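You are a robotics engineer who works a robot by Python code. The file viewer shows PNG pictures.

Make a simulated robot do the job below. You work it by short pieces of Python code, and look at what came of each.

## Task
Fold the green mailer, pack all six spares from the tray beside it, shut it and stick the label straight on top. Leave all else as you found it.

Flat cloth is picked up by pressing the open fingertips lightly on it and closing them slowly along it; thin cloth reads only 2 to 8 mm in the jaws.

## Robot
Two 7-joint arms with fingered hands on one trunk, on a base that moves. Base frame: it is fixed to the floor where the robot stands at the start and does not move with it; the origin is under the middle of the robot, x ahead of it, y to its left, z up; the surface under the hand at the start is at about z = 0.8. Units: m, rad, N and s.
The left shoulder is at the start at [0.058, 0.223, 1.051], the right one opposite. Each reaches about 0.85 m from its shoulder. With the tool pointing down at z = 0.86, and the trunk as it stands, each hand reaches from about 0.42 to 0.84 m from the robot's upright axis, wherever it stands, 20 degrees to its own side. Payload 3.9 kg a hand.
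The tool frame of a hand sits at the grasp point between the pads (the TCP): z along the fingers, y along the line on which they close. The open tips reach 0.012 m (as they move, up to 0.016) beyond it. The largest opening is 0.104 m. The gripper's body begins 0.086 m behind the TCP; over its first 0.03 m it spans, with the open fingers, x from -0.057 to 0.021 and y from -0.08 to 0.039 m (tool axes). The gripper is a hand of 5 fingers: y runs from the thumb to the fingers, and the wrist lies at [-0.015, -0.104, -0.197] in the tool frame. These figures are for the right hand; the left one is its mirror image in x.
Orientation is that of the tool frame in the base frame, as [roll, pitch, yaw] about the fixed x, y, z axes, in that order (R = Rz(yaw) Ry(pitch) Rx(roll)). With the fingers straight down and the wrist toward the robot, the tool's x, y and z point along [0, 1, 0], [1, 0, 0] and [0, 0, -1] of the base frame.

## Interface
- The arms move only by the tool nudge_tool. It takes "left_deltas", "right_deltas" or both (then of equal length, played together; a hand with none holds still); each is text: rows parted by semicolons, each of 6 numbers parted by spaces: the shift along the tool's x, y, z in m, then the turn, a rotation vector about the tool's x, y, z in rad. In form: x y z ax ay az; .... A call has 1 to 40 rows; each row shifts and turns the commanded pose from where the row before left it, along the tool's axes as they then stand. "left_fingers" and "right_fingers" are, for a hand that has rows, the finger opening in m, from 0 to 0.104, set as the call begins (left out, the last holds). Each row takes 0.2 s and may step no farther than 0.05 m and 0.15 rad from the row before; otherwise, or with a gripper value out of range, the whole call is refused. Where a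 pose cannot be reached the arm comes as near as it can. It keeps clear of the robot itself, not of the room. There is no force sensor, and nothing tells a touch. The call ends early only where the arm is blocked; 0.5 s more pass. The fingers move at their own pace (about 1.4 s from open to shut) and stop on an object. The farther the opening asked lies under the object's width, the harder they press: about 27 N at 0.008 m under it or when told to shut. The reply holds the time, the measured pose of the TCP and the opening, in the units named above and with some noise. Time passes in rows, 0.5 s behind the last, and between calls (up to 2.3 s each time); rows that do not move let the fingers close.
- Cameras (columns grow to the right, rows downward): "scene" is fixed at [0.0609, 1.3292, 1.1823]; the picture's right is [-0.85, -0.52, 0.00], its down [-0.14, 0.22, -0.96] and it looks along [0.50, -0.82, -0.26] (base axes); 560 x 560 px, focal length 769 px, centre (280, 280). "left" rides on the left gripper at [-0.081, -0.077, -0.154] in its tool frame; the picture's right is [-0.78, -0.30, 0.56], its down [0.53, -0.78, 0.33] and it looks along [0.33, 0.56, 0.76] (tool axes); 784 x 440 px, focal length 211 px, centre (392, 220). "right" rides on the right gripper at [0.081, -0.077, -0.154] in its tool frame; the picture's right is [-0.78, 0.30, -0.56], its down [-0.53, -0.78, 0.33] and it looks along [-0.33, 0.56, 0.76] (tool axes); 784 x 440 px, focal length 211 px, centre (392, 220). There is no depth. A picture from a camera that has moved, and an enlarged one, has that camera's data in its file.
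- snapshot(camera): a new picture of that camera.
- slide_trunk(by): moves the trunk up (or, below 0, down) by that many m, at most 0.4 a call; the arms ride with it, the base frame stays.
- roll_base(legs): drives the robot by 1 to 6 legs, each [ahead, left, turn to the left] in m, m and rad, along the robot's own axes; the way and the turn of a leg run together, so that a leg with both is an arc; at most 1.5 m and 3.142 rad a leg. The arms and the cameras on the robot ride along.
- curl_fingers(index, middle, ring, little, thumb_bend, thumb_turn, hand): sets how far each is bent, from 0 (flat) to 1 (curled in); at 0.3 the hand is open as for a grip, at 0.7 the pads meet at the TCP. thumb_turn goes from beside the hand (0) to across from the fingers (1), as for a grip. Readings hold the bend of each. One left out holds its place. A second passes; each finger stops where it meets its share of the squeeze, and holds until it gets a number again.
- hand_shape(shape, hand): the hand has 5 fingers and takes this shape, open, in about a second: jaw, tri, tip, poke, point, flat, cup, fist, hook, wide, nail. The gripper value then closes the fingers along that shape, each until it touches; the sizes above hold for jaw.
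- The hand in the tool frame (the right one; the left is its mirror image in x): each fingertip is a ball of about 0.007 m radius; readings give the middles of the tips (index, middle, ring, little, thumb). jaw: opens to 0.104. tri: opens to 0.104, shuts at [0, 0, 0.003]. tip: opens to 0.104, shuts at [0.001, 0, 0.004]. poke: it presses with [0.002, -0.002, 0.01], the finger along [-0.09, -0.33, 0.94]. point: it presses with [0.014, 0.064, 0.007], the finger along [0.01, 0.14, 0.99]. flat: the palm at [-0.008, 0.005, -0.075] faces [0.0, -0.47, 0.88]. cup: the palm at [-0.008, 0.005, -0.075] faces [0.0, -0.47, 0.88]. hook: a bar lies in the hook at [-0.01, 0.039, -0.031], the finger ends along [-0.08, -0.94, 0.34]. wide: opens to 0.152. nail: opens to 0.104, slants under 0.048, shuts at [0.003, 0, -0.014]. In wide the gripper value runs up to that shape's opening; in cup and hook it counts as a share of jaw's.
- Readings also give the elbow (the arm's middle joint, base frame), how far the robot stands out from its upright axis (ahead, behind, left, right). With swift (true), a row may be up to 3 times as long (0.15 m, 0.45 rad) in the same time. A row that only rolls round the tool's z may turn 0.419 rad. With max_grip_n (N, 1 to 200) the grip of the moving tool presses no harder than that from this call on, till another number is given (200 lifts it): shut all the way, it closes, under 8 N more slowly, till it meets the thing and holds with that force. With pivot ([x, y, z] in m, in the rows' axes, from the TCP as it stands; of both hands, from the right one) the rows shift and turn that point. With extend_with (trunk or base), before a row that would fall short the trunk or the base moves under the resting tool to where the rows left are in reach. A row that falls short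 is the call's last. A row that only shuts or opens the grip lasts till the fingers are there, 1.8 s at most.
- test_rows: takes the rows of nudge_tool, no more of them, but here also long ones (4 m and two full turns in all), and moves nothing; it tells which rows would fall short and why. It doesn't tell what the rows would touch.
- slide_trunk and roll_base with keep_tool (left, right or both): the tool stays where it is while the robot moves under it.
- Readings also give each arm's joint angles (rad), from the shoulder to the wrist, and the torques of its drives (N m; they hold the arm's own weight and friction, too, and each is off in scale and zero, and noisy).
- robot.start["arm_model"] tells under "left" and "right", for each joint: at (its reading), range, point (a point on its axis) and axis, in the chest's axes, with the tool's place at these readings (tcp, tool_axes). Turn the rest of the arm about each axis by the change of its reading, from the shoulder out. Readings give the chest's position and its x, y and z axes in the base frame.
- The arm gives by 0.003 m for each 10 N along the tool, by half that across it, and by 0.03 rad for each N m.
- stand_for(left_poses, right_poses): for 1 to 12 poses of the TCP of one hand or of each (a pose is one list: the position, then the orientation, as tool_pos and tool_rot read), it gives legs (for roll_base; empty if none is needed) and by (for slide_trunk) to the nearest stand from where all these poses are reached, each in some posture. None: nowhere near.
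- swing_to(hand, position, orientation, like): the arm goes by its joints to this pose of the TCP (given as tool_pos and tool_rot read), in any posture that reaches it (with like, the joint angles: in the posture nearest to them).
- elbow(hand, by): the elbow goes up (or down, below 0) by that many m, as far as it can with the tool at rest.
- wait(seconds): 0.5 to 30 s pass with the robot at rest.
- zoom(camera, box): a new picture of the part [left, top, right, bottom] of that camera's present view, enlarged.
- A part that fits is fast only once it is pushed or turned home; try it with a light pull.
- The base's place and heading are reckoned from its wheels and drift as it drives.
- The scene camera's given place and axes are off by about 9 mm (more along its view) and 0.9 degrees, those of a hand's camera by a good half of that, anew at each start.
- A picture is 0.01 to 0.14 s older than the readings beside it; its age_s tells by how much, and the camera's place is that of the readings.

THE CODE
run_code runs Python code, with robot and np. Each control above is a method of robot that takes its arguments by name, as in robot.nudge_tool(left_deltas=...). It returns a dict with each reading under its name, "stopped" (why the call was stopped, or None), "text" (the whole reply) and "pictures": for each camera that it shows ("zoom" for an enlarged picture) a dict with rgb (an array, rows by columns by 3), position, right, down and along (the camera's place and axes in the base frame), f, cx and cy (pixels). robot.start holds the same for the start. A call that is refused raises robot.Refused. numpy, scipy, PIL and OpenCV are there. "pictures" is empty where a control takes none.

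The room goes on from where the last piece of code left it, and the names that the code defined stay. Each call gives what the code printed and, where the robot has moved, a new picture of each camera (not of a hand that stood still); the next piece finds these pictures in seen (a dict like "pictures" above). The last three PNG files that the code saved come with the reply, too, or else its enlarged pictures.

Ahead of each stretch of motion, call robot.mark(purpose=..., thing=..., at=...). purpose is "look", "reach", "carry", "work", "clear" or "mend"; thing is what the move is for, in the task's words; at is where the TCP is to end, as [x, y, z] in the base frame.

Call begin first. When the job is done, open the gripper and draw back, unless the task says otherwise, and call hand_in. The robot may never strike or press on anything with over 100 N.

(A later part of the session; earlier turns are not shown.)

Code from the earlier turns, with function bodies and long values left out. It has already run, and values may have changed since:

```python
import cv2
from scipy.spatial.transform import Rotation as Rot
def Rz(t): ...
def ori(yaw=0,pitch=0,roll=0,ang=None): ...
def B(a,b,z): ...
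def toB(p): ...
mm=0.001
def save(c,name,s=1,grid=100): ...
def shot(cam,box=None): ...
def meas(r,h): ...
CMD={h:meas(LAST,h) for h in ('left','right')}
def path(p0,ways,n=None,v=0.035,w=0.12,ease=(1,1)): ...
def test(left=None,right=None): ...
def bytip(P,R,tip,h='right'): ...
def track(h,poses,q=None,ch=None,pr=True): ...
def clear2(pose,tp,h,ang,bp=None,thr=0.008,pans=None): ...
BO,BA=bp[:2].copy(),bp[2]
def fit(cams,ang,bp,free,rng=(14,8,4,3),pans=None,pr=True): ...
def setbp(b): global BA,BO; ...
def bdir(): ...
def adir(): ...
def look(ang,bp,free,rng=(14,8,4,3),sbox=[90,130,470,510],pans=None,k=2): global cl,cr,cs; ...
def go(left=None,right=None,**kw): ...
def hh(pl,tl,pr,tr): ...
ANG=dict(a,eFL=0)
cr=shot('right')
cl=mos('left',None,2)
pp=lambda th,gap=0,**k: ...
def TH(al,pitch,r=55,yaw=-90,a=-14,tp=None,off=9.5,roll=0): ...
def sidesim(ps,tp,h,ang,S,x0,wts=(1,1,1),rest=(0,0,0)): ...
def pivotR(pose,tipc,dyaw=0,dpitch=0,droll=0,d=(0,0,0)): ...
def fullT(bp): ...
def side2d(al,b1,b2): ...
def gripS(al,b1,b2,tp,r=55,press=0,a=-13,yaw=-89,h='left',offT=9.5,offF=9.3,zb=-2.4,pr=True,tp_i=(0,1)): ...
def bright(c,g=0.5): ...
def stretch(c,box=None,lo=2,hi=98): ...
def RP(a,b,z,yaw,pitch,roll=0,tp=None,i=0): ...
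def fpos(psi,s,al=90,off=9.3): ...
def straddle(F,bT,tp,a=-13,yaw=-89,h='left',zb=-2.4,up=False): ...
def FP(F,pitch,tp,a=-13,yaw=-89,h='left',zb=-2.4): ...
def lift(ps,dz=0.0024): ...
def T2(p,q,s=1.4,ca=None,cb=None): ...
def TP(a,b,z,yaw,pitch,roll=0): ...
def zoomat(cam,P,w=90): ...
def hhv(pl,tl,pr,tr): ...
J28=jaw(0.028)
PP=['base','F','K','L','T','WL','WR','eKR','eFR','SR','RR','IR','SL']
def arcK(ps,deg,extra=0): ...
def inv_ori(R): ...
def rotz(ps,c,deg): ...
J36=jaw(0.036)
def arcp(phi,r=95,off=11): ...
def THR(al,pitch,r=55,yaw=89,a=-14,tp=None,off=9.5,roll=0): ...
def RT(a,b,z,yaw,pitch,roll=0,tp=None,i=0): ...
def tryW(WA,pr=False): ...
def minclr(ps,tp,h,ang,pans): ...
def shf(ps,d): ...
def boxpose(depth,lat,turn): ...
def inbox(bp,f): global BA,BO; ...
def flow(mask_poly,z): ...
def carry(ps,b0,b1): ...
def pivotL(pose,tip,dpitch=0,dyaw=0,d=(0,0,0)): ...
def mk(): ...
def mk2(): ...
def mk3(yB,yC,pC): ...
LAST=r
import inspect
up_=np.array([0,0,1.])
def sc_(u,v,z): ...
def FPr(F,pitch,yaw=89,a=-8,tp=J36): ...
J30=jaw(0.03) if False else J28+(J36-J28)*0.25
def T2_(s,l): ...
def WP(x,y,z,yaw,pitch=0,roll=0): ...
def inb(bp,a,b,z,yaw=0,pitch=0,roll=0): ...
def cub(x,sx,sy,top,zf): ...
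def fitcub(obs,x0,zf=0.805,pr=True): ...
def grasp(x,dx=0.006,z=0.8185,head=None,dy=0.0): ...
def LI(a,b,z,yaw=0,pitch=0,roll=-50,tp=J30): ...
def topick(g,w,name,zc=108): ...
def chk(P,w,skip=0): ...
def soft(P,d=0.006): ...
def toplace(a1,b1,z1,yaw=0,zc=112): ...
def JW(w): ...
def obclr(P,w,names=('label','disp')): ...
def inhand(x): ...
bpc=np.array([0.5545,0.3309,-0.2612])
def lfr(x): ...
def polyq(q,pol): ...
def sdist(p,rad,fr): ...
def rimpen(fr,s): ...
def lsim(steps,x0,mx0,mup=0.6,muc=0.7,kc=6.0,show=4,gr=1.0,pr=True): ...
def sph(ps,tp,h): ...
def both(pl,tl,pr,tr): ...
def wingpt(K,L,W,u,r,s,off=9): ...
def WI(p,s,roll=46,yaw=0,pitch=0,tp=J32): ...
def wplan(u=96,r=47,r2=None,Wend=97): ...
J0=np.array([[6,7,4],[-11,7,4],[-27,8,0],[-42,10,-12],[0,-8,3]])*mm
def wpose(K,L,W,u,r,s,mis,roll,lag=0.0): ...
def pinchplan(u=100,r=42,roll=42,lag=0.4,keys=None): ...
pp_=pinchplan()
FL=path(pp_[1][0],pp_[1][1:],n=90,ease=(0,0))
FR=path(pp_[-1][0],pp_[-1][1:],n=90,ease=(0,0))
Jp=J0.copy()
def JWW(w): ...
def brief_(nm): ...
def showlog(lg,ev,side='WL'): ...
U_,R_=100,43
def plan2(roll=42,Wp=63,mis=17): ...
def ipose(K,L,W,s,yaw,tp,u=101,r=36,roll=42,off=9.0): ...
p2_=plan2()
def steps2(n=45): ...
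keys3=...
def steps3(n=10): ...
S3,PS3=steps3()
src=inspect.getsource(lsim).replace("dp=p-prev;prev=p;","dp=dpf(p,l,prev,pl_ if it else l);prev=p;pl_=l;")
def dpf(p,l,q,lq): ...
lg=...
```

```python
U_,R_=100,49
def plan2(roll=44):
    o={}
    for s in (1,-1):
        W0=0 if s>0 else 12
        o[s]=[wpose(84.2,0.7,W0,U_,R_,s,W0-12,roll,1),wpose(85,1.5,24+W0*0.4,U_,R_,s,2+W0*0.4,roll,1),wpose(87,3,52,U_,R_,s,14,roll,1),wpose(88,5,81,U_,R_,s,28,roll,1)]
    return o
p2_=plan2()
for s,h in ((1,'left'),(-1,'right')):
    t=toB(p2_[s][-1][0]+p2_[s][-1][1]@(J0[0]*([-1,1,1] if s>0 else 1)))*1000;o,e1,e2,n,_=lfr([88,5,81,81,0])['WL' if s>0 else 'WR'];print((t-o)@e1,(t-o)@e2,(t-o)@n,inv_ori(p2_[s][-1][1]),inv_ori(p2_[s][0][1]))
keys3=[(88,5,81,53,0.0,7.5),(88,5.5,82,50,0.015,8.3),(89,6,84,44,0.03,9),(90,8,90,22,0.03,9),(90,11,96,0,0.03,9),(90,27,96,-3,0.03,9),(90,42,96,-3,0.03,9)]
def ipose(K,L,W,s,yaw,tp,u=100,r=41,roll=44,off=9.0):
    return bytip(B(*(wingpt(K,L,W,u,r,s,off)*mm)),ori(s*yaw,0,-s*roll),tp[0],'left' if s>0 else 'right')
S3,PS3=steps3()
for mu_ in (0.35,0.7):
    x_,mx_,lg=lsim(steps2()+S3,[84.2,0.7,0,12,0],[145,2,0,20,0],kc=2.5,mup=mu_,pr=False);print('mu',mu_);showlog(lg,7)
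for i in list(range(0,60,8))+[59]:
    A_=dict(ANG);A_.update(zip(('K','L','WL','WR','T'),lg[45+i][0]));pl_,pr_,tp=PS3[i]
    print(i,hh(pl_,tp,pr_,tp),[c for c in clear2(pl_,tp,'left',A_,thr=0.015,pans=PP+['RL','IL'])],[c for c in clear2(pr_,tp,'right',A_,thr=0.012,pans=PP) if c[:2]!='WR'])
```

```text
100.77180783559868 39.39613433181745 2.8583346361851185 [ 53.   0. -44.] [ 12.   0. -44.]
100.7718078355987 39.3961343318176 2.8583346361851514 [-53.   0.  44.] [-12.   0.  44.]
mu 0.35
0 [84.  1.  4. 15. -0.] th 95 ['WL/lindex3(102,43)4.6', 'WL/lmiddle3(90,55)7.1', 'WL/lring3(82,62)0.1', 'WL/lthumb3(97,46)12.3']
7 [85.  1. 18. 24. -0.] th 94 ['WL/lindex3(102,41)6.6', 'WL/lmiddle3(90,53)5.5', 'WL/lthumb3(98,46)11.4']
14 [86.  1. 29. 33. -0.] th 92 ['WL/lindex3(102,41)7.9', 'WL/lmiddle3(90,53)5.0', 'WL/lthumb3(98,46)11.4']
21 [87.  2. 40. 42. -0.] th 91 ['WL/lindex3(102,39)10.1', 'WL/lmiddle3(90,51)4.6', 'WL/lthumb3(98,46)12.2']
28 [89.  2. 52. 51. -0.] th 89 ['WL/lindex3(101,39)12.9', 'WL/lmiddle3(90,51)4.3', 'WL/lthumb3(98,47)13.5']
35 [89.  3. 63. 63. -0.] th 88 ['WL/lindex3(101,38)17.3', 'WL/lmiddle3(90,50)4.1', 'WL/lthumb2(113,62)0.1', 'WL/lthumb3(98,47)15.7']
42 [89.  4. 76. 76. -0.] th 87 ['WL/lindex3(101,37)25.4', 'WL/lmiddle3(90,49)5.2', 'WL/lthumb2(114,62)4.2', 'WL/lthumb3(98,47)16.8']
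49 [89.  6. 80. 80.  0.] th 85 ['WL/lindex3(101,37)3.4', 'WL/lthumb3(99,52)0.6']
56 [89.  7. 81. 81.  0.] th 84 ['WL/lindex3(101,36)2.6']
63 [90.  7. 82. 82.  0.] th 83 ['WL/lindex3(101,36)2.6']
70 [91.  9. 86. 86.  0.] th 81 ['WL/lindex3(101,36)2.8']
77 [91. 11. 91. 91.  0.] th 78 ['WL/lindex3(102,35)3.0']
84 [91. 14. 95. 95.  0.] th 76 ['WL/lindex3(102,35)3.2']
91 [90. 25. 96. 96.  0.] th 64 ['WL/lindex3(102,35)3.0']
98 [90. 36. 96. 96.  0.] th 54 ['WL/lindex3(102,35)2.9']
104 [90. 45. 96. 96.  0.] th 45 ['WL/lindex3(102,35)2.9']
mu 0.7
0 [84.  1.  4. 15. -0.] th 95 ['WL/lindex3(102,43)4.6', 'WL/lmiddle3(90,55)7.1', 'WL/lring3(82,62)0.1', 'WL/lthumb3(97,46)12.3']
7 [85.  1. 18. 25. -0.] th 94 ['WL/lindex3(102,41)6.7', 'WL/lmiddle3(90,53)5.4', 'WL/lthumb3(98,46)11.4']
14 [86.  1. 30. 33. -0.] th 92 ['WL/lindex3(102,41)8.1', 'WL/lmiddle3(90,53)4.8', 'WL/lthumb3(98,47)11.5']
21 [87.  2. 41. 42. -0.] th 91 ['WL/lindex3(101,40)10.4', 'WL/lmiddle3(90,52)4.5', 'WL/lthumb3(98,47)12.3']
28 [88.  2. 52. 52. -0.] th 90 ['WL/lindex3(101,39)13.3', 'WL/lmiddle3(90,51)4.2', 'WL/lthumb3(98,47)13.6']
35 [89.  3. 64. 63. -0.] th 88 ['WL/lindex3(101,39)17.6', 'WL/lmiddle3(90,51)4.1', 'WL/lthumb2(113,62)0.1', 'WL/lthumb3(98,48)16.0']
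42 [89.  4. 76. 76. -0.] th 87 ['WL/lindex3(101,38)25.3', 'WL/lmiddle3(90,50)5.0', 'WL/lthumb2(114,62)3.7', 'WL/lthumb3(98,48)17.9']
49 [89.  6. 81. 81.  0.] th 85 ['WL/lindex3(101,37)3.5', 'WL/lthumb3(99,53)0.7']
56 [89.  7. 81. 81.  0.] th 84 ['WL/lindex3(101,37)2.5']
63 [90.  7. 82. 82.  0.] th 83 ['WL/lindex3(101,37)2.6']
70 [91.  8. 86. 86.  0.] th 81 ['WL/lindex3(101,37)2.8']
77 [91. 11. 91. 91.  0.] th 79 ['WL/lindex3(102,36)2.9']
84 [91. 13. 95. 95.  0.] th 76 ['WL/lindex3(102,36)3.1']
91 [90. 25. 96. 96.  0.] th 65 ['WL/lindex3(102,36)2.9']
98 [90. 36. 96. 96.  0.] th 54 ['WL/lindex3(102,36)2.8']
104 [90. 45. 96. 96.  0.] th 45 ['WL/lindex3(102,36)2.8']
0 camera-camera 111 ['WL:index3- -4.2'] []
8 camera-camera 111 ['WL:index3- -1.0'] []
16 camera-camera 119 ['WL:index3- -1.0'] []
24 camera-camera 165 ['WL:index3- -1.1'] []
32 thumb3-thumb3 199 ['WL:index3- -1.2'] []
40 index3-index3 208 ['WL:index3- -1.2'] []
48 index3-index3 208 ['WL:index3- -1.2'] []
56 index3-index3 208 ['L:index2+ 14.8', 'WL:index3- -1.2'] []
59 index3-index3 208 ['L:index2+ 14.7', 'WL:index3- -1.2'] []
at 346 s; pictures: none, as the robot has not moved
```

```python
def tuckpt(K,L,T,r,b,off=9):
    o,e1,e2,n,_=lfr([K,L,90,90,T])['T'];return o+r*e1+b*e2+off*n
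def TH_(th,T,r,pitch,tp,b=-5,roll=15,yaw=0,K=90):
    return bytip(B(*(tuckpt(K,180-K-th,T,r,b)*mm)),ori(yaw,pitch,roll),tp[4],'right')
J60_=JW(0.06)
def tuckplan(keys,**kw): return [TH_(*k,J60_,**kw) for k in keys]
KT_=[(47,-8,55,0),(46,20,55,2),(44,45,55,5),(41,70,54,9),(36,95,52,13),(29,110,48,16),(21,112,42,18)]
tp_=tuckplan(KT_);FR=path(tp_[0],tp_[1:],n=100,ease=(0,0))
for mu_,mc_ in ((0.4,0.6),(0.7,0.7),(1.0,0.7)):
    x_,mx_,lg=lsim([sph(FR[0],J60_,'right')]*3+[sph(p_,J60_,'right') for p_ in FR],[90,43,88,88,0],[145,45,96,96,0],kc=4,mup=mu_,muc=mc_,pr=False);print('mu',mu_,mc_);showlog(lg,10)
```

```text
mu 0.4 0.6
0 [85. 28. 54. 54.  0.] th 67 ['WL/rimT(6,14)0.5']
10 [85. 33. 52. 51.  0.] th 62 ['T/rmiddle3(14,-16)0.8', 'WL/rimT(6,14)4.1']
20 [85. 37. 49. 49.  1.] th 57 ['T/rmiddle3(10,-16)1.3', 'WL/rimT(6,14)7.0']
30 [86. 42. 45. 44.  1.] th 52 ['T/rmiddle3(5,-16)1.6', 'WL/rimT(6,14)8.6']
40 [87. 45. 36. 36.  1.] th 48 ['L/rmiddle3(146,-16)0.5', 'WL/rimO(6,14)4.9']
50 [87. 49. 34. 34.  1.] th 43 ['L/rmiddle3(136,-16)0.8', 'WL/rimO(6,14)4.0']
60 [87. 54. 34. 34.  1.] th 39 ['L/rmiddle3(127,-16)1.4', 'T/rthumb1(65,-21)0.7', 'WL/rimO(6,14)3.8']
70 [ 84.  67.  43.  43. -25.] th 29 ['T/rthumb1(65,-24)5.7', 'WL/rimO(8,16)0.3']
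80 [ 84.  71.  43.  43. -43.] th 25 ['T/rpalm(65,-66)0.6', 'T/rthumb1(65,-27)5.2', 'WL/rimO(8,16)0.5']
90 [ 84.  79.  43.  43. -61.] th 17 ['T/rpalm(65,-66)0.6', 'T/rthumb1(65,-27)4.9', 'WL/rimO(8,16)0.6']
100 [ 84.  85.  44.  44. -69.] th 10 ['T/rpalm(65,-66)0.4', 'T/rthumb1(65,-27)5.0']
102 [ 84.  87.  44.  44. -70.] th 9 ['T/rpalm(65,-66)0.4', 'T/rthumb1(65,-27)5.0']
mu 0.7 0.7
0 [85. 28. 54. 54.  0.] th 67 ['WL/rimT(6,14)0.5']
10 [85. 33. 51. 51.  0.] th 62 ['T/rmiddle3(14,-16)0.8', 'WL/rimT(6,14)4.1']
20 [86. 37. 48. 48.  1.] th 57 ['T/rmiddle3(10,-16)1.2', 'WL/rimT(6,14)6.4']
30 [86. 42. 45. 46.  1.] th 52 ['T/rmiddle3(5,-16)1.7', 'WL/rimT(6,14)9.0']
40 [80. 48. 44. 44. 35.] th 52 ['L/rmiddle2(150,-19)1.1', 'L/rmiddle3(150,-17)35.6', 'L/rring2(150,-35)3.7', 'L/rring3(150,-34)44.1', 'T/rindex3(11,1)57.2', 'T/rmiddle2(2,-19)2.2', 'T/rmiddle3(5,-17)88.0', 'T/rring2(2,-35)5.0', 'T/rring3(5,-34)93.1', 'T/rlittle3(12,-51)19.1']
50 [91. 30. 44. 44. 49.] th 59 ['L/rindex2(146,-3)4.2', 'L/rindex3(146,-3)2.2', 'L/rmiddle2(144,-21)64.5', 'L/rmiddle3(138,-19)8.5', 'L/rring2(144,-37)53.1', 'L/rring3(137,-35)6.2', 'T/rindex2(5,-4)27.7', 'T/rindex3(4,-3)3.4', 'T/rmiddle2(0,-21)19.0', 'T/rring2(0,-37)13.7', 'T/rlittle3(8,-53)6.6', 'WL/rimT(4,8)3.9']
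60 [73. 61. 47. 47. 50.] th 46 ['L/rindex2(150,-3)40.6', 'L/rindex3(150,-3)35.9', 'L/rmiddle2(147,-20)96.2', 'L/rmiddle3(144,-19)46.1', 'L/rring2(147,-36)110.1', 'L/rring3(144,-35)42.0', 'L/rlittle2(150,-54)3.2', 'L/rlittle3(150,-53)15.2', 'T/rindex2(3,-3)55.8', 'T/rindex3(3,-3)61.0', 'T/rmiddle2(0,-20)76.1', 'T/rmiddle3(0,-19)21.4', 'T/rring2(0,-36)87.1', 'T/rring3(0,-35)17.1', 'T/rlittle2(5,-54)10.2', 'T/rlittle3(8,-52)74.9']
70 [73. 60. 47. 47. 49.] th 47 ['L/rindex2(150,-6)88.9', 'L/rmiddle2(141,-22)134.9', 'L/rring1(150,-42)9.8', 'L/rring2(144,-39)155.5', 'L/rlittle2(150,-56)45.8', 'L/rlittle3(147,-54)4.8', 'T/rindex2(3,-6)101.2', 'T/rmiddle2(0,-24)48.8', 'T/rring1(0,-42)9.8', 'T/rring2(0,-40)73.0', 'T/rlittle2(6,-56)103.7', 'T/rlittle3(5,-54)9.2']
80 [67. 69. 47. 47. 51.] th 44 ['L/rindex1(150,-9)24.1', 'L/rindex2(150,-8)113.0', 'L/rmiddle1(146,-26)12.6', 'L/rmiddle2(138,-23)137.5', 'L/rring1(146,-42)51.7', 'L/rring2(141,-40)148.9', 'L/rlittle1(150,-59)6.8', 'L/rlittle2(150,-57)63.4', 'T/rindex1(1,-9)26.4', 'T/rindex2(1,-8)98.7', 'T/rmiddle1(0,-26)10.4', 'T/rmiddle2(0,-25)16.0', 'T/rring1(0,-43)48.0', 'T/rring2(0,-42)34.3', 'T/rlittle1(6,-59)16.4', 'T/rlittle2(5,-57)105.0']
90 [84. 67. 45. 45. 30.] th 29 ['WL/rimO(8,16)2.0']
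100 [80. 80. 45. 45. 40.] th 20 ['L/rindex3(97,1)15.7', 'L/rmiddle3(94,-16)45.0', 'L/rring3(93,-33)44.3', 'T/rthumb2(37,-13)129.8', 'T/rthumb3(37,-11)16.2']
102 [80. 82. 46. 45. 36.] th 18 ['L/rindex3(97,1)14.2', 'L/rmiddle3(93,-16)42.7', 'L/rring3(92,-33)42.3', 'T/rthumb2(36,-13)129.6', 'T/rthumb3(36,-11)16.3']
mu 1.0 0.7
0 [85. 28. 54. 54.  0.] th 67 ['WL/rimT(6,14)0.5']
10 [85. 33. 52. 52.  0.] th 62 ['T/rmiddle3(14,-16)0.9', 'WL/rimT(6,14)4.4']
20 [85. 38. 50. 50.  1.] th 57 ['T/rmiddle3(10,-16)1.4', 'WL/rimT(6,14)7.7']
30 [84. 44. 47. 46.  2.] th 52 ['T/rmiddle3(6,-16)0.6', 'WL/rimB(6,14)3.2']
40 [84. 49. 44. 44.  2.] th 47 ['L/rmiddle3(149,-16)0.4', 'T/rmiddle3(0,-16)0.2', 'WL/rimB(6,14)1.8']
50 [84. 54. 44. 43.  2.] th 42 ['L/rmiddle3(139,-16)0.7', 'WL/rimB(6,14)1.3']
60 [84. 58. 44. 43.  2.] th 38 ['L/rmiddle3(130,-16)0.7', 'WL/rimB(6,14)0.7']
70 [ 84.  72.  44.  44. -33.] th 24 ['T/rthumb1(65,-21)6.6', 'WL/rimO(8,16)0.8']
80 [ 84.  81.  44.  44. -54.] th 15 ['T/rthumb1(65,-20)5.2']
90 [ 84.  89.  44.  44. -77.] th 7 ['T/rthumb3(13,-5)18.0']
100 [ 84.  95.  17.  17. -88.] th 1 ['T/rthumb3(12,-5)21.6', 'WL/rimO(139,12)4.7']
102 [ 84.  96.  15.  15. -87.] th 0 ['T/rthumb3(11,-5)20.9', 'WL/rimT(139,10)9.9']
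at 346 s; pictures: none, as the robot has not moved
```

```python
def dpf(p,l,q,lq):
    if len(p)==len(q) and (l==lq).all(): o=p-q
    else:
        o=np.zeros_like(p)
        for n in set(l)&set(lq):
            a_=np.where(l==n)[0];b_=np.where(lq==n)[0]
            t=np.linspace(0,1,len(a_));tq_=np.linspace(0,1,len(b_))
            o[a_]=p[a_]-np.c_[[np.interp(t,tq_,q[b_,j]) for j in range(3)]].T
    o[np.linalg.norm(o,axis=1)>15]=0
    return o
def release(th=45):
    S_=[]
    for d in [0,0,0]+list(np.linspace(0,10,21)):
        tp=JWW(0.03);pl_=shf(ipose(90,90-th,96,1,-3,tp,r=36),bdir()*d*mm);pr_=shf(ipose(90,90-th,96,-1,-3,tp,r=36),-bdir()*d*mm);S_.append(both(pl_,tp,pr_,tp))
    return S_
src=inspect.getsource(lsim) if False else src
src2=src.replace("fric=lsim.fr if it else []","fric=lsim.fr if it else contacts(x)[0]")
exec(src2)
REL=release()
for mu_,mc_ in ((0.5,0.6),(0.8,0.8)):
    x_,mx_,lg=lsim(REL+[sph(FR[0],J60_,'right')]*2+[sph(p_,J60_,'right') for p_ in FR],[90,45,96,96,0],[145,45,96,96,0],kc=4,mup=mu_,muc=mc_,pr=False);print('mu',mu_,mc_);showlog(lg,8)
```

```text
mu 0.5 0.6
0 [90. 45. 95. 95.  0.] th 45 ['WL/lindex3(100,36)2.5']
8 [90. 45. 92. 92.  0.] th 45 ['WL/lindex3(100,37)2.2']
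16 [90. 45. 88. 88.  0.] th 45 ['WL/rimI(60,59)1.3']
24 [90. 45. 88. 88.  0.] th 45 ['WL/rimI(60,59)1.4']
32 [90. 45. 88. 88.  0.] th 45 ['WL/rimI(60,59)1.4']
40 [90. 45. 88. 88. 11.] th 45 ['T/rthumb3(55,-5)0.6', 'WL/rimI(60,59)1.4']
48 [90. 45. 88. 88. 22.] th 45 ['T/rthumb3(54,-5)0.9', 'WL/rimI(63,61)1.4']
56 [91. 46. 88. 88. 29.] th 43 ['T/rthumb3(53,-5)1.1', 'WL/rimI(68,62)1.4']
64 [91. 48. 88. 88. 39.] th 42 ['T/rthumb3(51,-5)1.5', 'WL/rimI(70,62)1.4']
72 [90. 49. 88. 88. 51.] th 41 ['T/rthumb3(49,-5)1.9', 'WL/rimI(73,62)1.4']
80 [90. 52. 88. 88. 59.] th 38 ['T/rthumb3(47,-5)2.3', 'WL/rimI(81,62)1.4']
88 [89. 56. 88. 88. 67.] th 36 ['T/rthumb3(45,-5)2.6', 'WL/rimI(88,62)1.4']
96 [85. 62. 88. 88. 73.] th 32 ['L/rmiddle3(114,-16)1.5', 'L/rring3(113,-33)0.4', 'T/rthumb3(44,-5)2.3', 'WL/rimI(99,62)1.4']
104 [84. 67. 88. 88. 82.] th 29 ['L/rmiddle3(105,-16)2.2', 'L/rring3(104,-33)1.2', 'T/rthumb3(39,-5)3.6', 'WL/rimI(117,62)1.4']
112 [84. 71. 88. 88. 94.] th 25 ['L/rmiddle3(95,-16)3.4', 'L/rring3(94,-33)2.5', 'T/rthumb3(35,-5)4.6', 'WL/rimI(122,62)1.4']
120 [84. 77. 88. 88. 99.] th 19 ['L/rmiddle3(90,-16)4.3', 'L/rring3(89,-33)3.7', 'T/rthumb3(31,-5)5.5', 'WL/rimI(122,62)1.4']
125 [ 84.  81.  88.  88. 100.] th 15 ['L/rmiddle3(88,-16)4.3', 'L/rring3(87,-33)3.9', 'T/rthumb3(27,-5)5.2', 'WL/rimI(122,62)1.4']
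mu 0.8 0.8
0 [90. 45. 95. 95.  0.] th 45 ['WL/lindex3(100,36)2.5']
8 [90. 45. 92. 92.  0.] th 45 ['WL/lindex3(100,37)2.2']
16 [90. 45. 88. 88.  0.] th 45 ['WL/rimI(63,61)1.3']
24 [90. 45. 88. 88.  0.] th 45 ['WL/rimI(60,59)1.4']
32 [90. 45. 88. 88.  0.] th 45 ['WL/rimI(60,59)1.4']
40 [90. 45. 88. 88. 11.] th 45 ['T/rthumb3(55,-5)0.6', 'WL/rimI(60,59)1.4']
48 [90. 45. 87. 87. 23.] th 45 ['T/rthumb3(54,-5)1.0', 'WL/rimI(60,59)1.6']
56 [90. 45. 88. 88. 34.] th 44 ['T/rthumb3(55,-5)1.3', 'WL/rimI(65,62)1.5']
64 [91. 46. 88. 88. 44.] th 43 ['T/rthumb3(53,-5)1.6', 'WL/rimI(68,62)1.4']
72 [91. 48. 88. 88. 54.] th 42 ['T/rthumb3(51,-5)1.9', 'WL/rimI(70,62)1.4']
80 [90. 50. 88. 88. 63.] th 40 ['T/rthumb3(49,-5)2.3', 'WL/rimI(75,62)1.4']
88 [90. 53. 88. 88. 71.] th 37 ['L/rmiddle3(119,-16)1.3', 'T/rthumb3(48,-5)2.6', 'WL/rimI(83,62)1.4']
96 [84. 64. 88. 88. 72.] th 32 ['L/rmiddle3(115,-16)2.3', 'L/rring3(114,-33)1.1', 'T/rthumb3(44,-5)2.8', 'WL/rimI(101,62)1.4']
104 [84. 67. 88. 88. 82.] th 29 ['L/rmiddle3(105,-16)3.3', 'L/rring3(104,-33)2.3', 'T/rthumb3(40,-5)3.6', 'WL/rimI(114,62)1.4']
112 [84. 71. 88. 88. 94.] th 25 ['L/rmiddle3(95,-16)4.7', 'L/rring3(94,-33)3.8', 'T/rthumb3(36,-5)4.5', 'WL/rimI(122,62)1.4']
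120 [84. 77. 88. 88. 99.] th 19 ['L/rmiddle3(90,-16)5.9', 'L/rring3(89,-33)5.3', 'T/rthumb3(32,-5)5.4', 'WL/rimI(122,62)1.4']
125 [84. 81. 88. 88. 99.] th 15 ['L/rmiddle3(88,-16)5.9', 'L/rring3(87,-33)5.5', 'T/rthumb3(28,-5)5.0', 'WL/rimI(122,62)1.4']
at 346 s; pictures: none, as the robot has not moved
```

```python
BL=np.array([1.5,-2.5,2.8]);BR=np.array([-1.0,-1.0,1.0])
def deb(ps,bias): return shf(ps,-(adir()*bias[0]+bdir()*bias[1]+up_*bias[2])*mm)
p2_=plan2()
gl,gr=p2_[1][0],p2_[-1][0]
erL=lfr([84.2,0.7,0,12,0])['WL'][2];erR=lfr([84.2,0.7,0,12,0])['WR'][2]
def bv(v): return adir()*v[0]+bdir()*v[1]+up_*v[2]
c0=CMD['right'];l0=CMD['left']
WRr=[inb(bpc,-4,-55,74,12),inb(bpc,-6,-82,114,10,0,4),inb(bpc,-4,-170,140,2,0,20),inb(bpc,45,-222,172,-8,0,38),shf(gr,bv(erR)*0.042+up_*0.006),deb(gr,BR)]
PRr=soft([c0]+path(c0,WRr,v=0.034,w=0.12),0.005)
WLl=[shf(gl,bv(erL)*0.045+up_*0.004-adir()*0.004),deb(gl,BL)]
PL=soft(path(l0,WLl,v=0.02,w=0.08),0.005);PL=[l0]*(len(PRr)-len(PL))+PL
print(len(PRr))
for pl_,pr_ in zip(PL,PRr): print((toB(pl_[0])*1000).round(0),clear2(pl_,J30,'left',ANG,thr=0.009,pans=PP),'|',(toB(pr_[0])*1000).round(0),clear2(pr_,J36,'right',ANG,thr=0.009,pans=PP))
test(left=PL,right=PRr)
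ql=track('left',PL);qr=track('right',PRr)
F2L=path(p2_[1][0],p2_[1][1:],n=10);F2R=path(p2_[-1][0],p2_[-1][1:],n=10)
ql=track('left',F2L,q=ql);qr=track('right',F2R,q=qr)
ql=track('left',[p_[0] for p_ in PS3[::4]],q=ql);qr=track('right',[p_[1] for p_ in PS3[::4]],q=qr)
def TH_(th,T,r,pitch,K,tp,b=-5,roll=15,yaw=0):
    return bytip(B(*(tuckpt(K,180-K-th,T,r,b)*mm)),ori(yaw,pitch,roll),tp[4],'right')
KT_=[(47,-8,55,8,90),(46,20,55,10,90),(44,45,55,14,90),(41,70,54,19,88),(36,92,51,24,84.2),(30,108,48,27,84.2),(21,110,42,25,84.2)]
for roll_ in (0,10,20):
    tp_=tuckplan(KT_,roll=roll_);print(roll_,end=' ');q_=track('right',path(PS3[-1][1],[shf(tp_[0],up_*0.02-bdir()*0.1),tp_[0]],n=12),q=qr);track('right',path(tp_[0],tp_[1:],n=12),q=q_)
```

```text
15
[ 13. 224. 163.] [] | [ -4. -55.  38.] []
[ 13. 224. 163.] [] | [ -4. -55.  53.] []
[ 13. 224. 163.] [] | [ -4. -55.  79.] []
[ 13. 224. 163.] [] | [ -6. -73. 107.] []
[ 13. 224. 163.] [] | [ -7. -99. 122.] []
[ 13. 224. 163.] [] | [  -8. -132.  130.] []
[ 25. 225. 166.] [] | [  -5. -163.  138.] []
[ 47. 224. 170.] [] | [   3. -187.  147.] []
[ 68. 220. 173.] [] | [  19. -209.  158.] []
[ 82. 211. 175.] [] | [  37. -222.  168.] []
[ 89. 199. 175.] [] | [  57. -214.  176.] []
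[ 92. 182. 173.] [] | [  77. -189.  179.] []
[ 92. 167. 170.] [] | [  83. -166.  175.] []
[ 92. 163. 170.] [] | [  83. -159.  173.] []
[ 91. 159. 169.] [] | [  83. -154.  171.] []
every row is in reach
left fingertips at the last pose, as now bent (base frame): [[0.705, 0.45, 0.972], [0.705, 0.463, 0.961], [0.707, 0.477, 0.952], [0.71, 0.496, 0.951], [0.661, 0.458, 0.969]]
right fingertips at the last pose, as now bent (base frame): [[0.612, 0.157, 0.973], [0.607, 0.146, 0.961], [0.6, 0.134, 0.953], [0.589, 0.118, 0.951], [0.576, 0.17, 0.97]]
left ik err 0.0000 margin 0.69 q [ 1.19  0.29 -0.61  0.94  1.14 -1.    0.5 ] elbow [0.31 0.7  1.03] wrist [0.59 0.61 1.1 ]
right ik err 0.0000 margin 0.68 q [ 1.29  0.91 -1.21  1.59  1.01 -0.75  1.45] elbow [ 0.17 -0.07  1.08] wrist [0.43 0.08 1.1 ]
left ik err 0.0000 margin 0.60 q [ 0.97  0.3  -0.78  1.66  0.19 -1.41  1.78] elbow [0.27 0.7  0.96] wrist [0.44 0.49 1.1 ]
right ik err 0.0000 margin 0.28 q [ 1.04  0.55 -0.96  1.9   0.18 -1.72  2.22] elbow [0.21 0.02 0.99] wrist [0.37 0.25 1.1 ]
left ik err 0.0000 margin 0.61 q [ 0.96  0.58 -0.76  1.47  1.38 -0.98  0.52] elbow [0.25 0.79 0.98] wrist [0.49 0.63 1.06]
right ik err 0.0000 margin 0.29 q [ 0.75  0.91 -0.71  1.92  0.98 -0.86  1.19] elbow [ 0.11 -0.07  0.99] wrist [0.35 0.1  1.06]
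0 right ik err 0.0000 margin 0.35 q [ 1.76  0.36 -1.51  1.62  0.91 -1.57  1.43] elbow [0.28 0.07 1.19] wrist [0.41 0.35 1.22]
right ik err 0.0000 margin 0.40 q [ 1.43  0.37 -1.68  1.82  0.26 -1.6   1.73] elbow [0.28 0.07 1.08] wrist [0.35 0.37 1.04]
10 right ik err 0.0000 margin 0.45 q [ 1.64  0.45 -1.37  1.71  0.85 -1.5   1.45] elbow [0.28 0.05 1.15] wrist [0.4  0.31 1.21]
right ik err 0.0000 margin 0.49 q [ 1.26  0.48 -1.51  1.89  0.13 -1.46  1.69] elbow [0.25 0.04 1.04] wrist [0.34 0.33 1.03]
20 right ik err 0.0000 margin 0.53 q [ 1.49  0.52 -1.21  1.78  0.78 -1.41  1.46] elbow [0.26 0.03 1.11] wrist [0.4  0.28 1.2 ]
right ik err 0.0000 margin 0.49 q [ 1.08  0.56 -1.33  1.93  0.04 -1.27  1.66] elbow [0.22 0.02 1.  ] wrist [0.34 0.3  1.02]
at 346 s; pictures: scene
```

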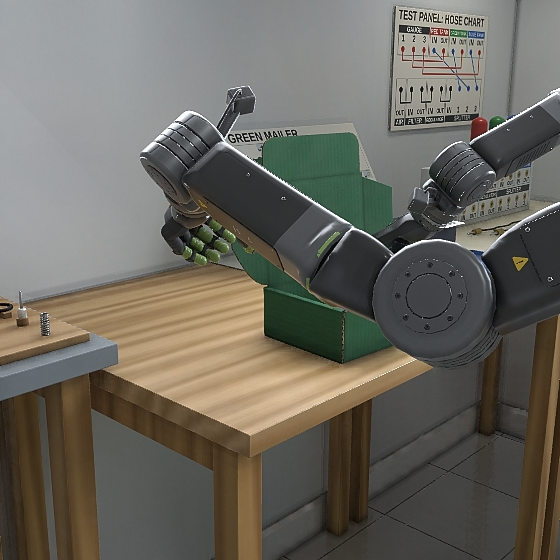

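```python
print(min(minclr(p_,J36,'right',ANG,['WR','L','T','IR','RR']) for p_ in path(c0,WRr,n=100)),min(minclr(p_,J30,'left',ANG,['WL','L']) for p_ in path(l0,WLl,n=50)))
robot.mark(purpose="reach",thing="lid wings of the green mailer",at=PRr[-1][0].tolist())
go(left=PL,right=PRr,right_fingers=0.036)
def lookL(ang,free=('x','y','th','K','L','WR','WL','T'),rng=(14,8,4,3)):
    return look(ang,bpc,list(free),rng=rng,pans=['F','K','L','T','WL','WR','SR','SL'],sbox=[170,90,550,470])
a,b=lookL(ANG);print(a,b)
```

```text
11.990802863073068 10.620087712941405
t 350.7 stopped None
left B [ 92.2 155.7 169.1] err mm [ 1.4 -2.8  0.5] rot [-0.004  0.005 -0.002] w 0.0303 q [ 1.14  0.21 -0.41  0.94  0.96 -1.1   0.46] el [0.3  0.68 1.01]
   bend [0.58, 0.59, 0.59, 0.59, 0.58, 1.0] tipsB [[115.0, 153.2, 170.2], [111.1, 165.4, 158.1], [109.9, 179.2, 150.2], [108.1, 199.3, 149.3], [69.7, 148.4, 166.8]]
right B [  82.  -157.3  171.4] err mm [-1.2 -3.3  0.1] rot [ 0.002 -0.002 -0.001] w 0.0353 q [ 1.7   0.94 -1.79  1.6   1.08 -0.53  1.66] el [ 0.17 -0.07  1.15]
   bend [0.56, 0.56, 0.56, 0.56, 0.57, 1.0] tipsB [[108.5, -154.2, 174.1], [105.5, -167.5, 161.6], [103.3, -181.3, 151.7], [100.5, -200.8, 151.1], [56.3, -149.6, 168.8]]
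EXTRA ["left joints allow a turn about the tool's z of: [0.698, -1.047]", "right joints allow a turn about the tool's z of: [2.094, -0.349]"]
fit {'x': 0.5541, 'y': 0.3331, 'th': -0.2644, 'K': 83.8, 'L': 1.0, 'WR': 10.6, 'WL': -0.0, 'T': -1.8} n 705 inl 445 med 0.65
centre depth 133.1 lateral -351.5 turn vs table -3.3
{'K': np.float64(83.8096210185865), 'WR': np.float64(10.633045238417209), 'L': np.float64(0.9692730042916249), 'T': np.float64(-1.771695066641751), 'F': 89, 'eFL': 90, 'eFR': 90, 'eKR': 90, 'eKL': 90, 'SL': 90, 'RL': 86, 'IL': 94, 'SR': 90, 'RR': 88, 'IR': 92, 'WL': np.float64(-0.04476319248834273)} [ 0.5541  0.3331 -0.2644]
at 351 s; pictures: scene, right, left, a.png, b.png, c.png
```

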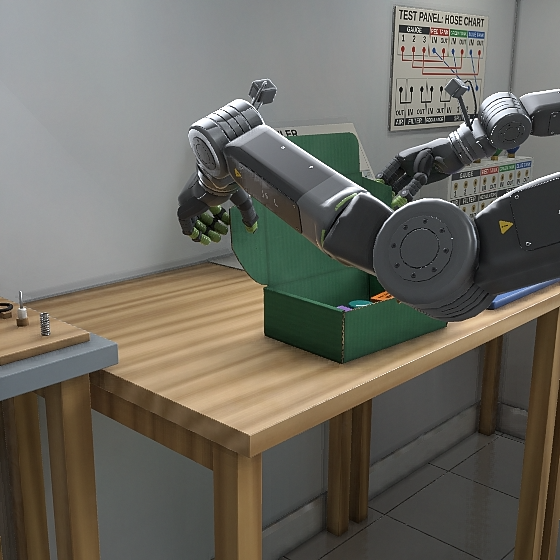

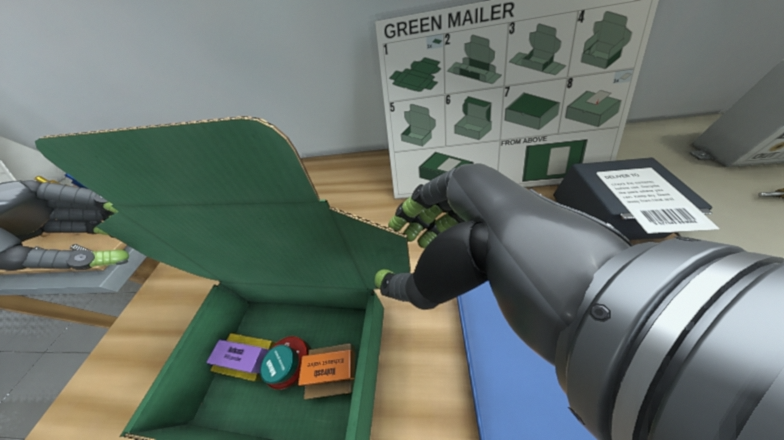

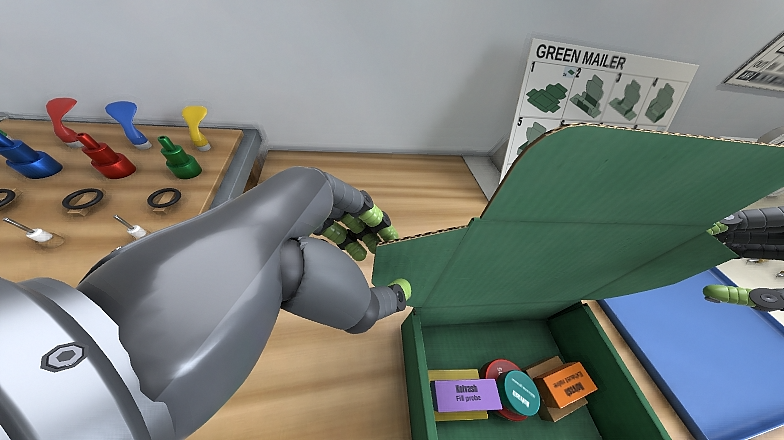

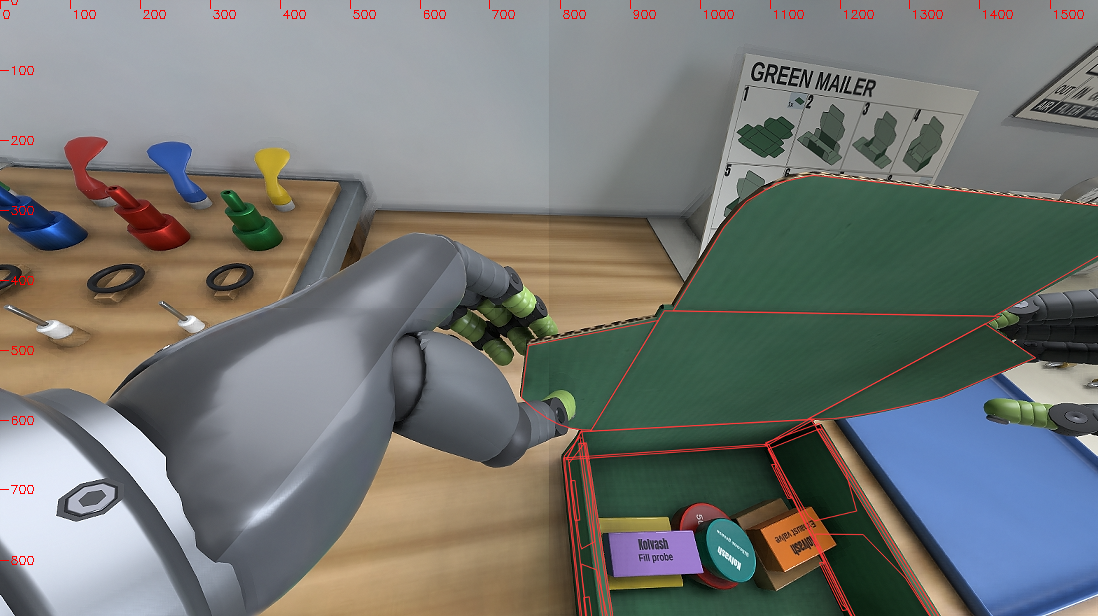

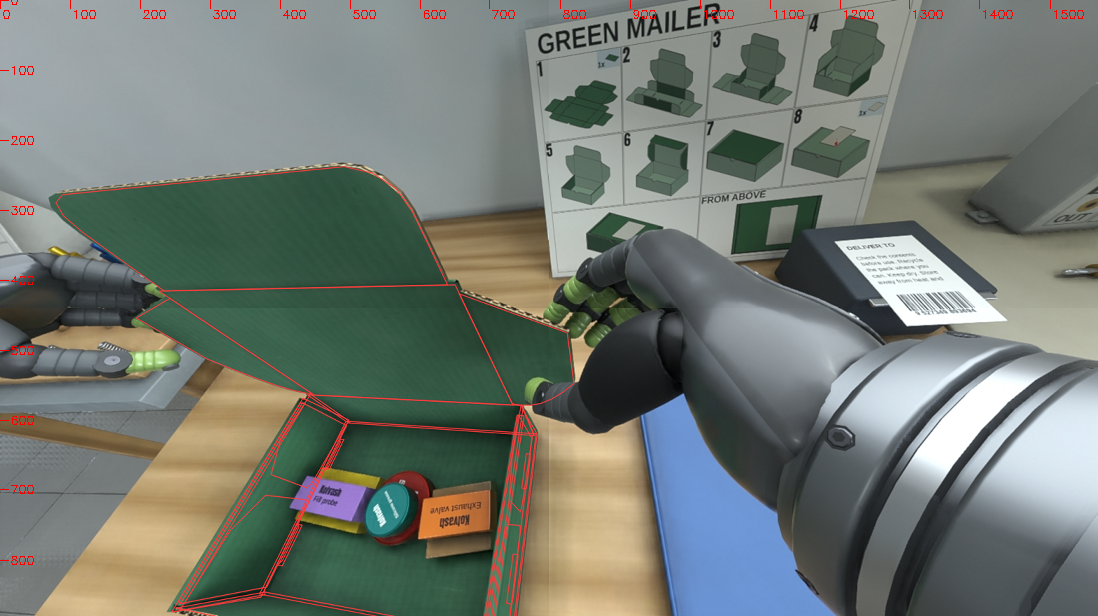

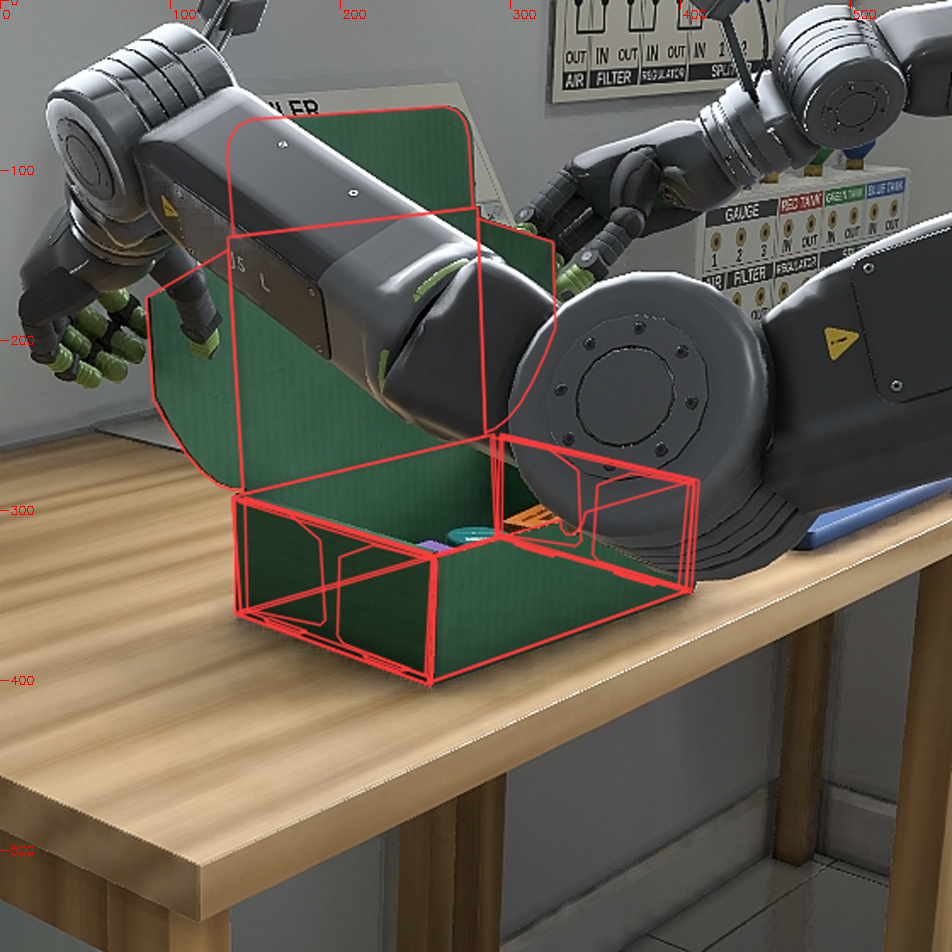

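```python
ANG.update(K=84.1,L=0.7,WR=11,WL=0,T=0)
pn=['F','K','L','T','WL','WR','SR','SL']
aL,bL=fit([cl],ANG,np.array(b),['x','y','th','L','WL'],pans=pn);aR,bR=fit([cr],ANG,np.array(b),['x','y','th','L','WR'],pans=pn)
for h,aa_,bb_,n in (('left',aL,bL,'WL'),('right',aR,bR,'WR')):
    setbp(np.array(bb_));o,e1,e2,nn,_=lfr([aa_['K'],aa_['L'],aa_['WL'],aa_['WR'],0])[n];t=toB(meas(LAST,h)[0])*1000-o;print(h,t@e1,t@e2,t@nn)
setbp(bpc)
Zs=zoomat('right',np.array([0.83,0.02,0.9]),300);save(Zs,'a.png',1.3)
```

```text
fit {'x': 0.555, 'y': 0.3329, 'th': -0.2669, 'L': 0.5, 'WL': 0.3} n 217 inl 166 med 0.41
fit {'x': 0.5556, 'y': 0.3338, 'th': -0.2583, 'L': 0.3, 'WR': 12.2} n 225 inl 147 med 0.5
left 97.57892662788153 47.206795896735024 -1.1252891208675808
right 98.86429443163135 54.89739885595204 -0.5121459641570356
at 351 s; pictures: a.png
```

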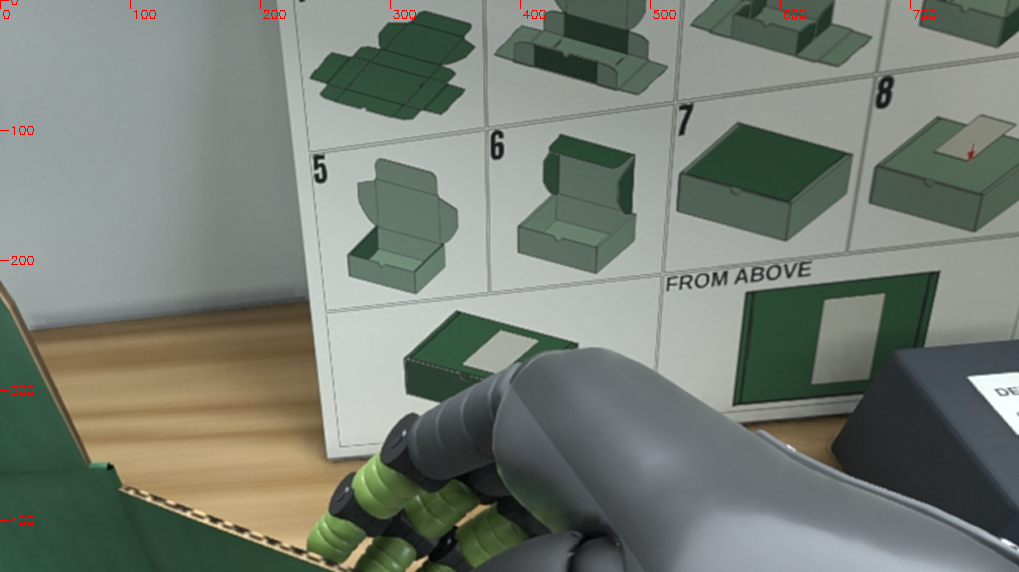

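```python
Zs=shot('right',[505,128,605,188]);print(Zs['rgb'].shape);save(bright(Zs,0.8),'a.png',1.3)
```

```text
(440, 784, 3)
at 351 s; pictures: a.png
```

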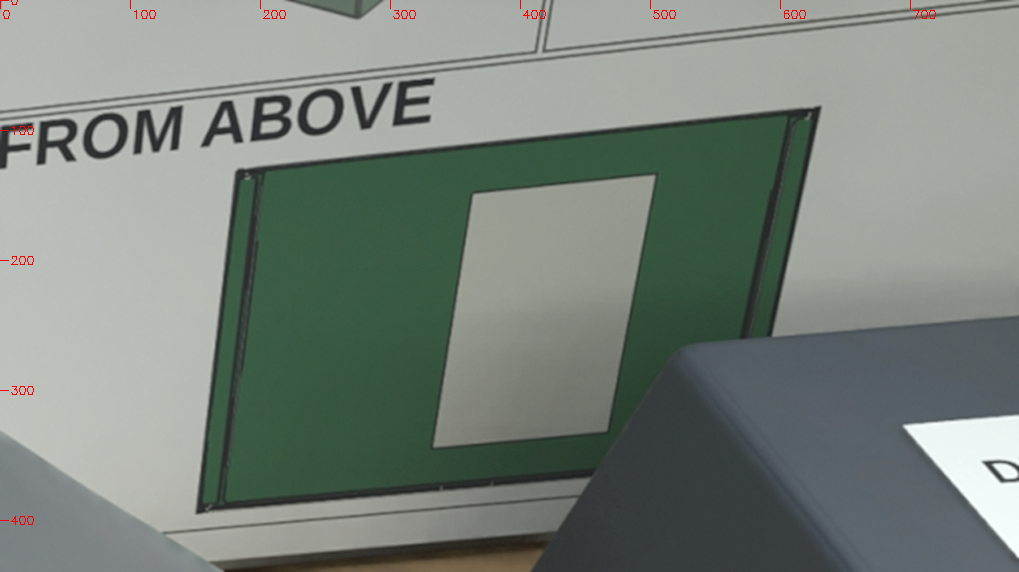

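```python
def inter(p1,p2,p3,p4):
    l1=np.cross([*p1,1],[*p2,1]);l2=np.cross([*p3,1],[*p4,1]);q=np.cross(l1,l2);return q[:2]/q[2]
br_=inter((820,107),(771,336),(198,513),(594,475))
Hm=cv2.getPerspectiveTransform(np.float32([(237,170),(820,107),br_,(198,513)]),np.float32([(77.8,120),(77.8,-120),(-77.8,-120),(-77.8,120)]))
print(cv2.perspectiveTransform(np.float32([[(472,193),(657,173),(608,432),(432,448),(441,488),(492,484),(263,172),(792,114)]]),Hm).round(1))
```

```text
[[[  56.9   18.9]
  [  57.1  -57.7]
  [ -57.9  -57.5]
  [ -57.4   19. ]
  [ -77.    12.2]
  [ -77.4  -10.2]
  [  75.7  108.8]
  [  76.1 -109. ]]]
at 351 s; pictures: none, as the robot has not moved
```

```python
LABEL_AT=(-0.3,-19.3)
BH={1:np.array(bL),-1:np.array(bR)};BI={1:np.array([1.4,-2.8,0.8]),-1:np.array([-1.2,-3.0,0.3])}
def hp(s,fn):
    setbp(BH[s]);o=fn();o=[deb(q,BI[s]) for q in o];setbp(bpc);return o
U_,R_=99,48
PW={s:hp(s,lambda:plan2()[s]) for s in (1,-1)}
print([(PW[s][0][0]-CMD[h][0])*1000 for s,h in ((1,'left'),(-1,'right'))])
robot.mark(purpose="reach",thing="lid wings of the green mailer",at=PW[-1][0][0].tolist())
go(left=[PW[1][0]]*5,right=[PW[-1][0]]*5,left_fingers=0.0,right_fingers=0.0,max_grip_n=10)
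a,b=lookL(ANG);print(a,b)
```

```text
[array([1.0394, 0.5493, 1.004 ]), array([ 2.6377,  5.7892, -0.3145])]
t 352.9 stopped None
left B [ 92.4 158.  170.5] err mm [ 0.7 -1.3  0.9] rot [ 0.003  0.005 -0.001] w 0.0002 q [ 1.15  0.21 -0.4   0.93  0.97 -1.1   0.44] el [0.3  0.68 1.01]
   bend [0.7, 0.7, 0.72, 0.72, 0.68, 1.0] tipsB [[97.3, 151.7, 171.4], [97.0, 164.9, 159.3], [87.3, 177.1, 151.6], [87.0, 196.9, 149.5], [83.5, 155.2, 169.5]]
right B [  82.8 -149.9  172.1] err mm [-1.4 -2.2  1.1] rot [-0.003 -0.001  0.003] w 0.0001 q [ 1.69  0.92 -1.78  1.59  1.06 -0.54  1.68] el [ 0.18 -0.07  1.16]
   bend [0.68, 0.71, 0.71, 0.72, 0.69, 1.0] tipsB [[87.0, -144.1, 173.1], [85.3, -156.9, 161.3], [81.7, -170.1, 152.5], [75.9, -189.5, 151.2], [72.8, -146.5, 170.7]]
EXTRA ["left joints allow a turn about the tool's z of: [0.698, -1.047]", "right joints allow a turn about the tool's z of: [2.094, -0.349]"]
fit {'x': 0.5539, 'y': 0.3319, 'th': -0.2664, 'K': 84.1, 'L': 1.8, 'WR': 12.5, 'WL': -0.6, 'T': -1.3} n 673 inl 376 med 0.77
centre depth 133.1 lateral -352.6 turn vs table -3.4
{'K': np.float64(84.06786737150303), 'WR': np.float64(12.508537822590599), 'L': np.float64(1.7759073821797933), 'T': np.float64(-1.313736065475479), 'F': 89, 'eFL': 90, 'eFR': 90, 'eKR': 90, 'eKL': 90, 'SL': 90, 'RL': 86, 'IL': 94, 'SR': 90, 'RR': 88, 'IR': 92, 'WL': np.float64(-0.6059197884490791)} [ 0.5539  0.3319 -0.2664]
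at 353 s; pictures: scene, right, left, a.png, b.png, c.png
```

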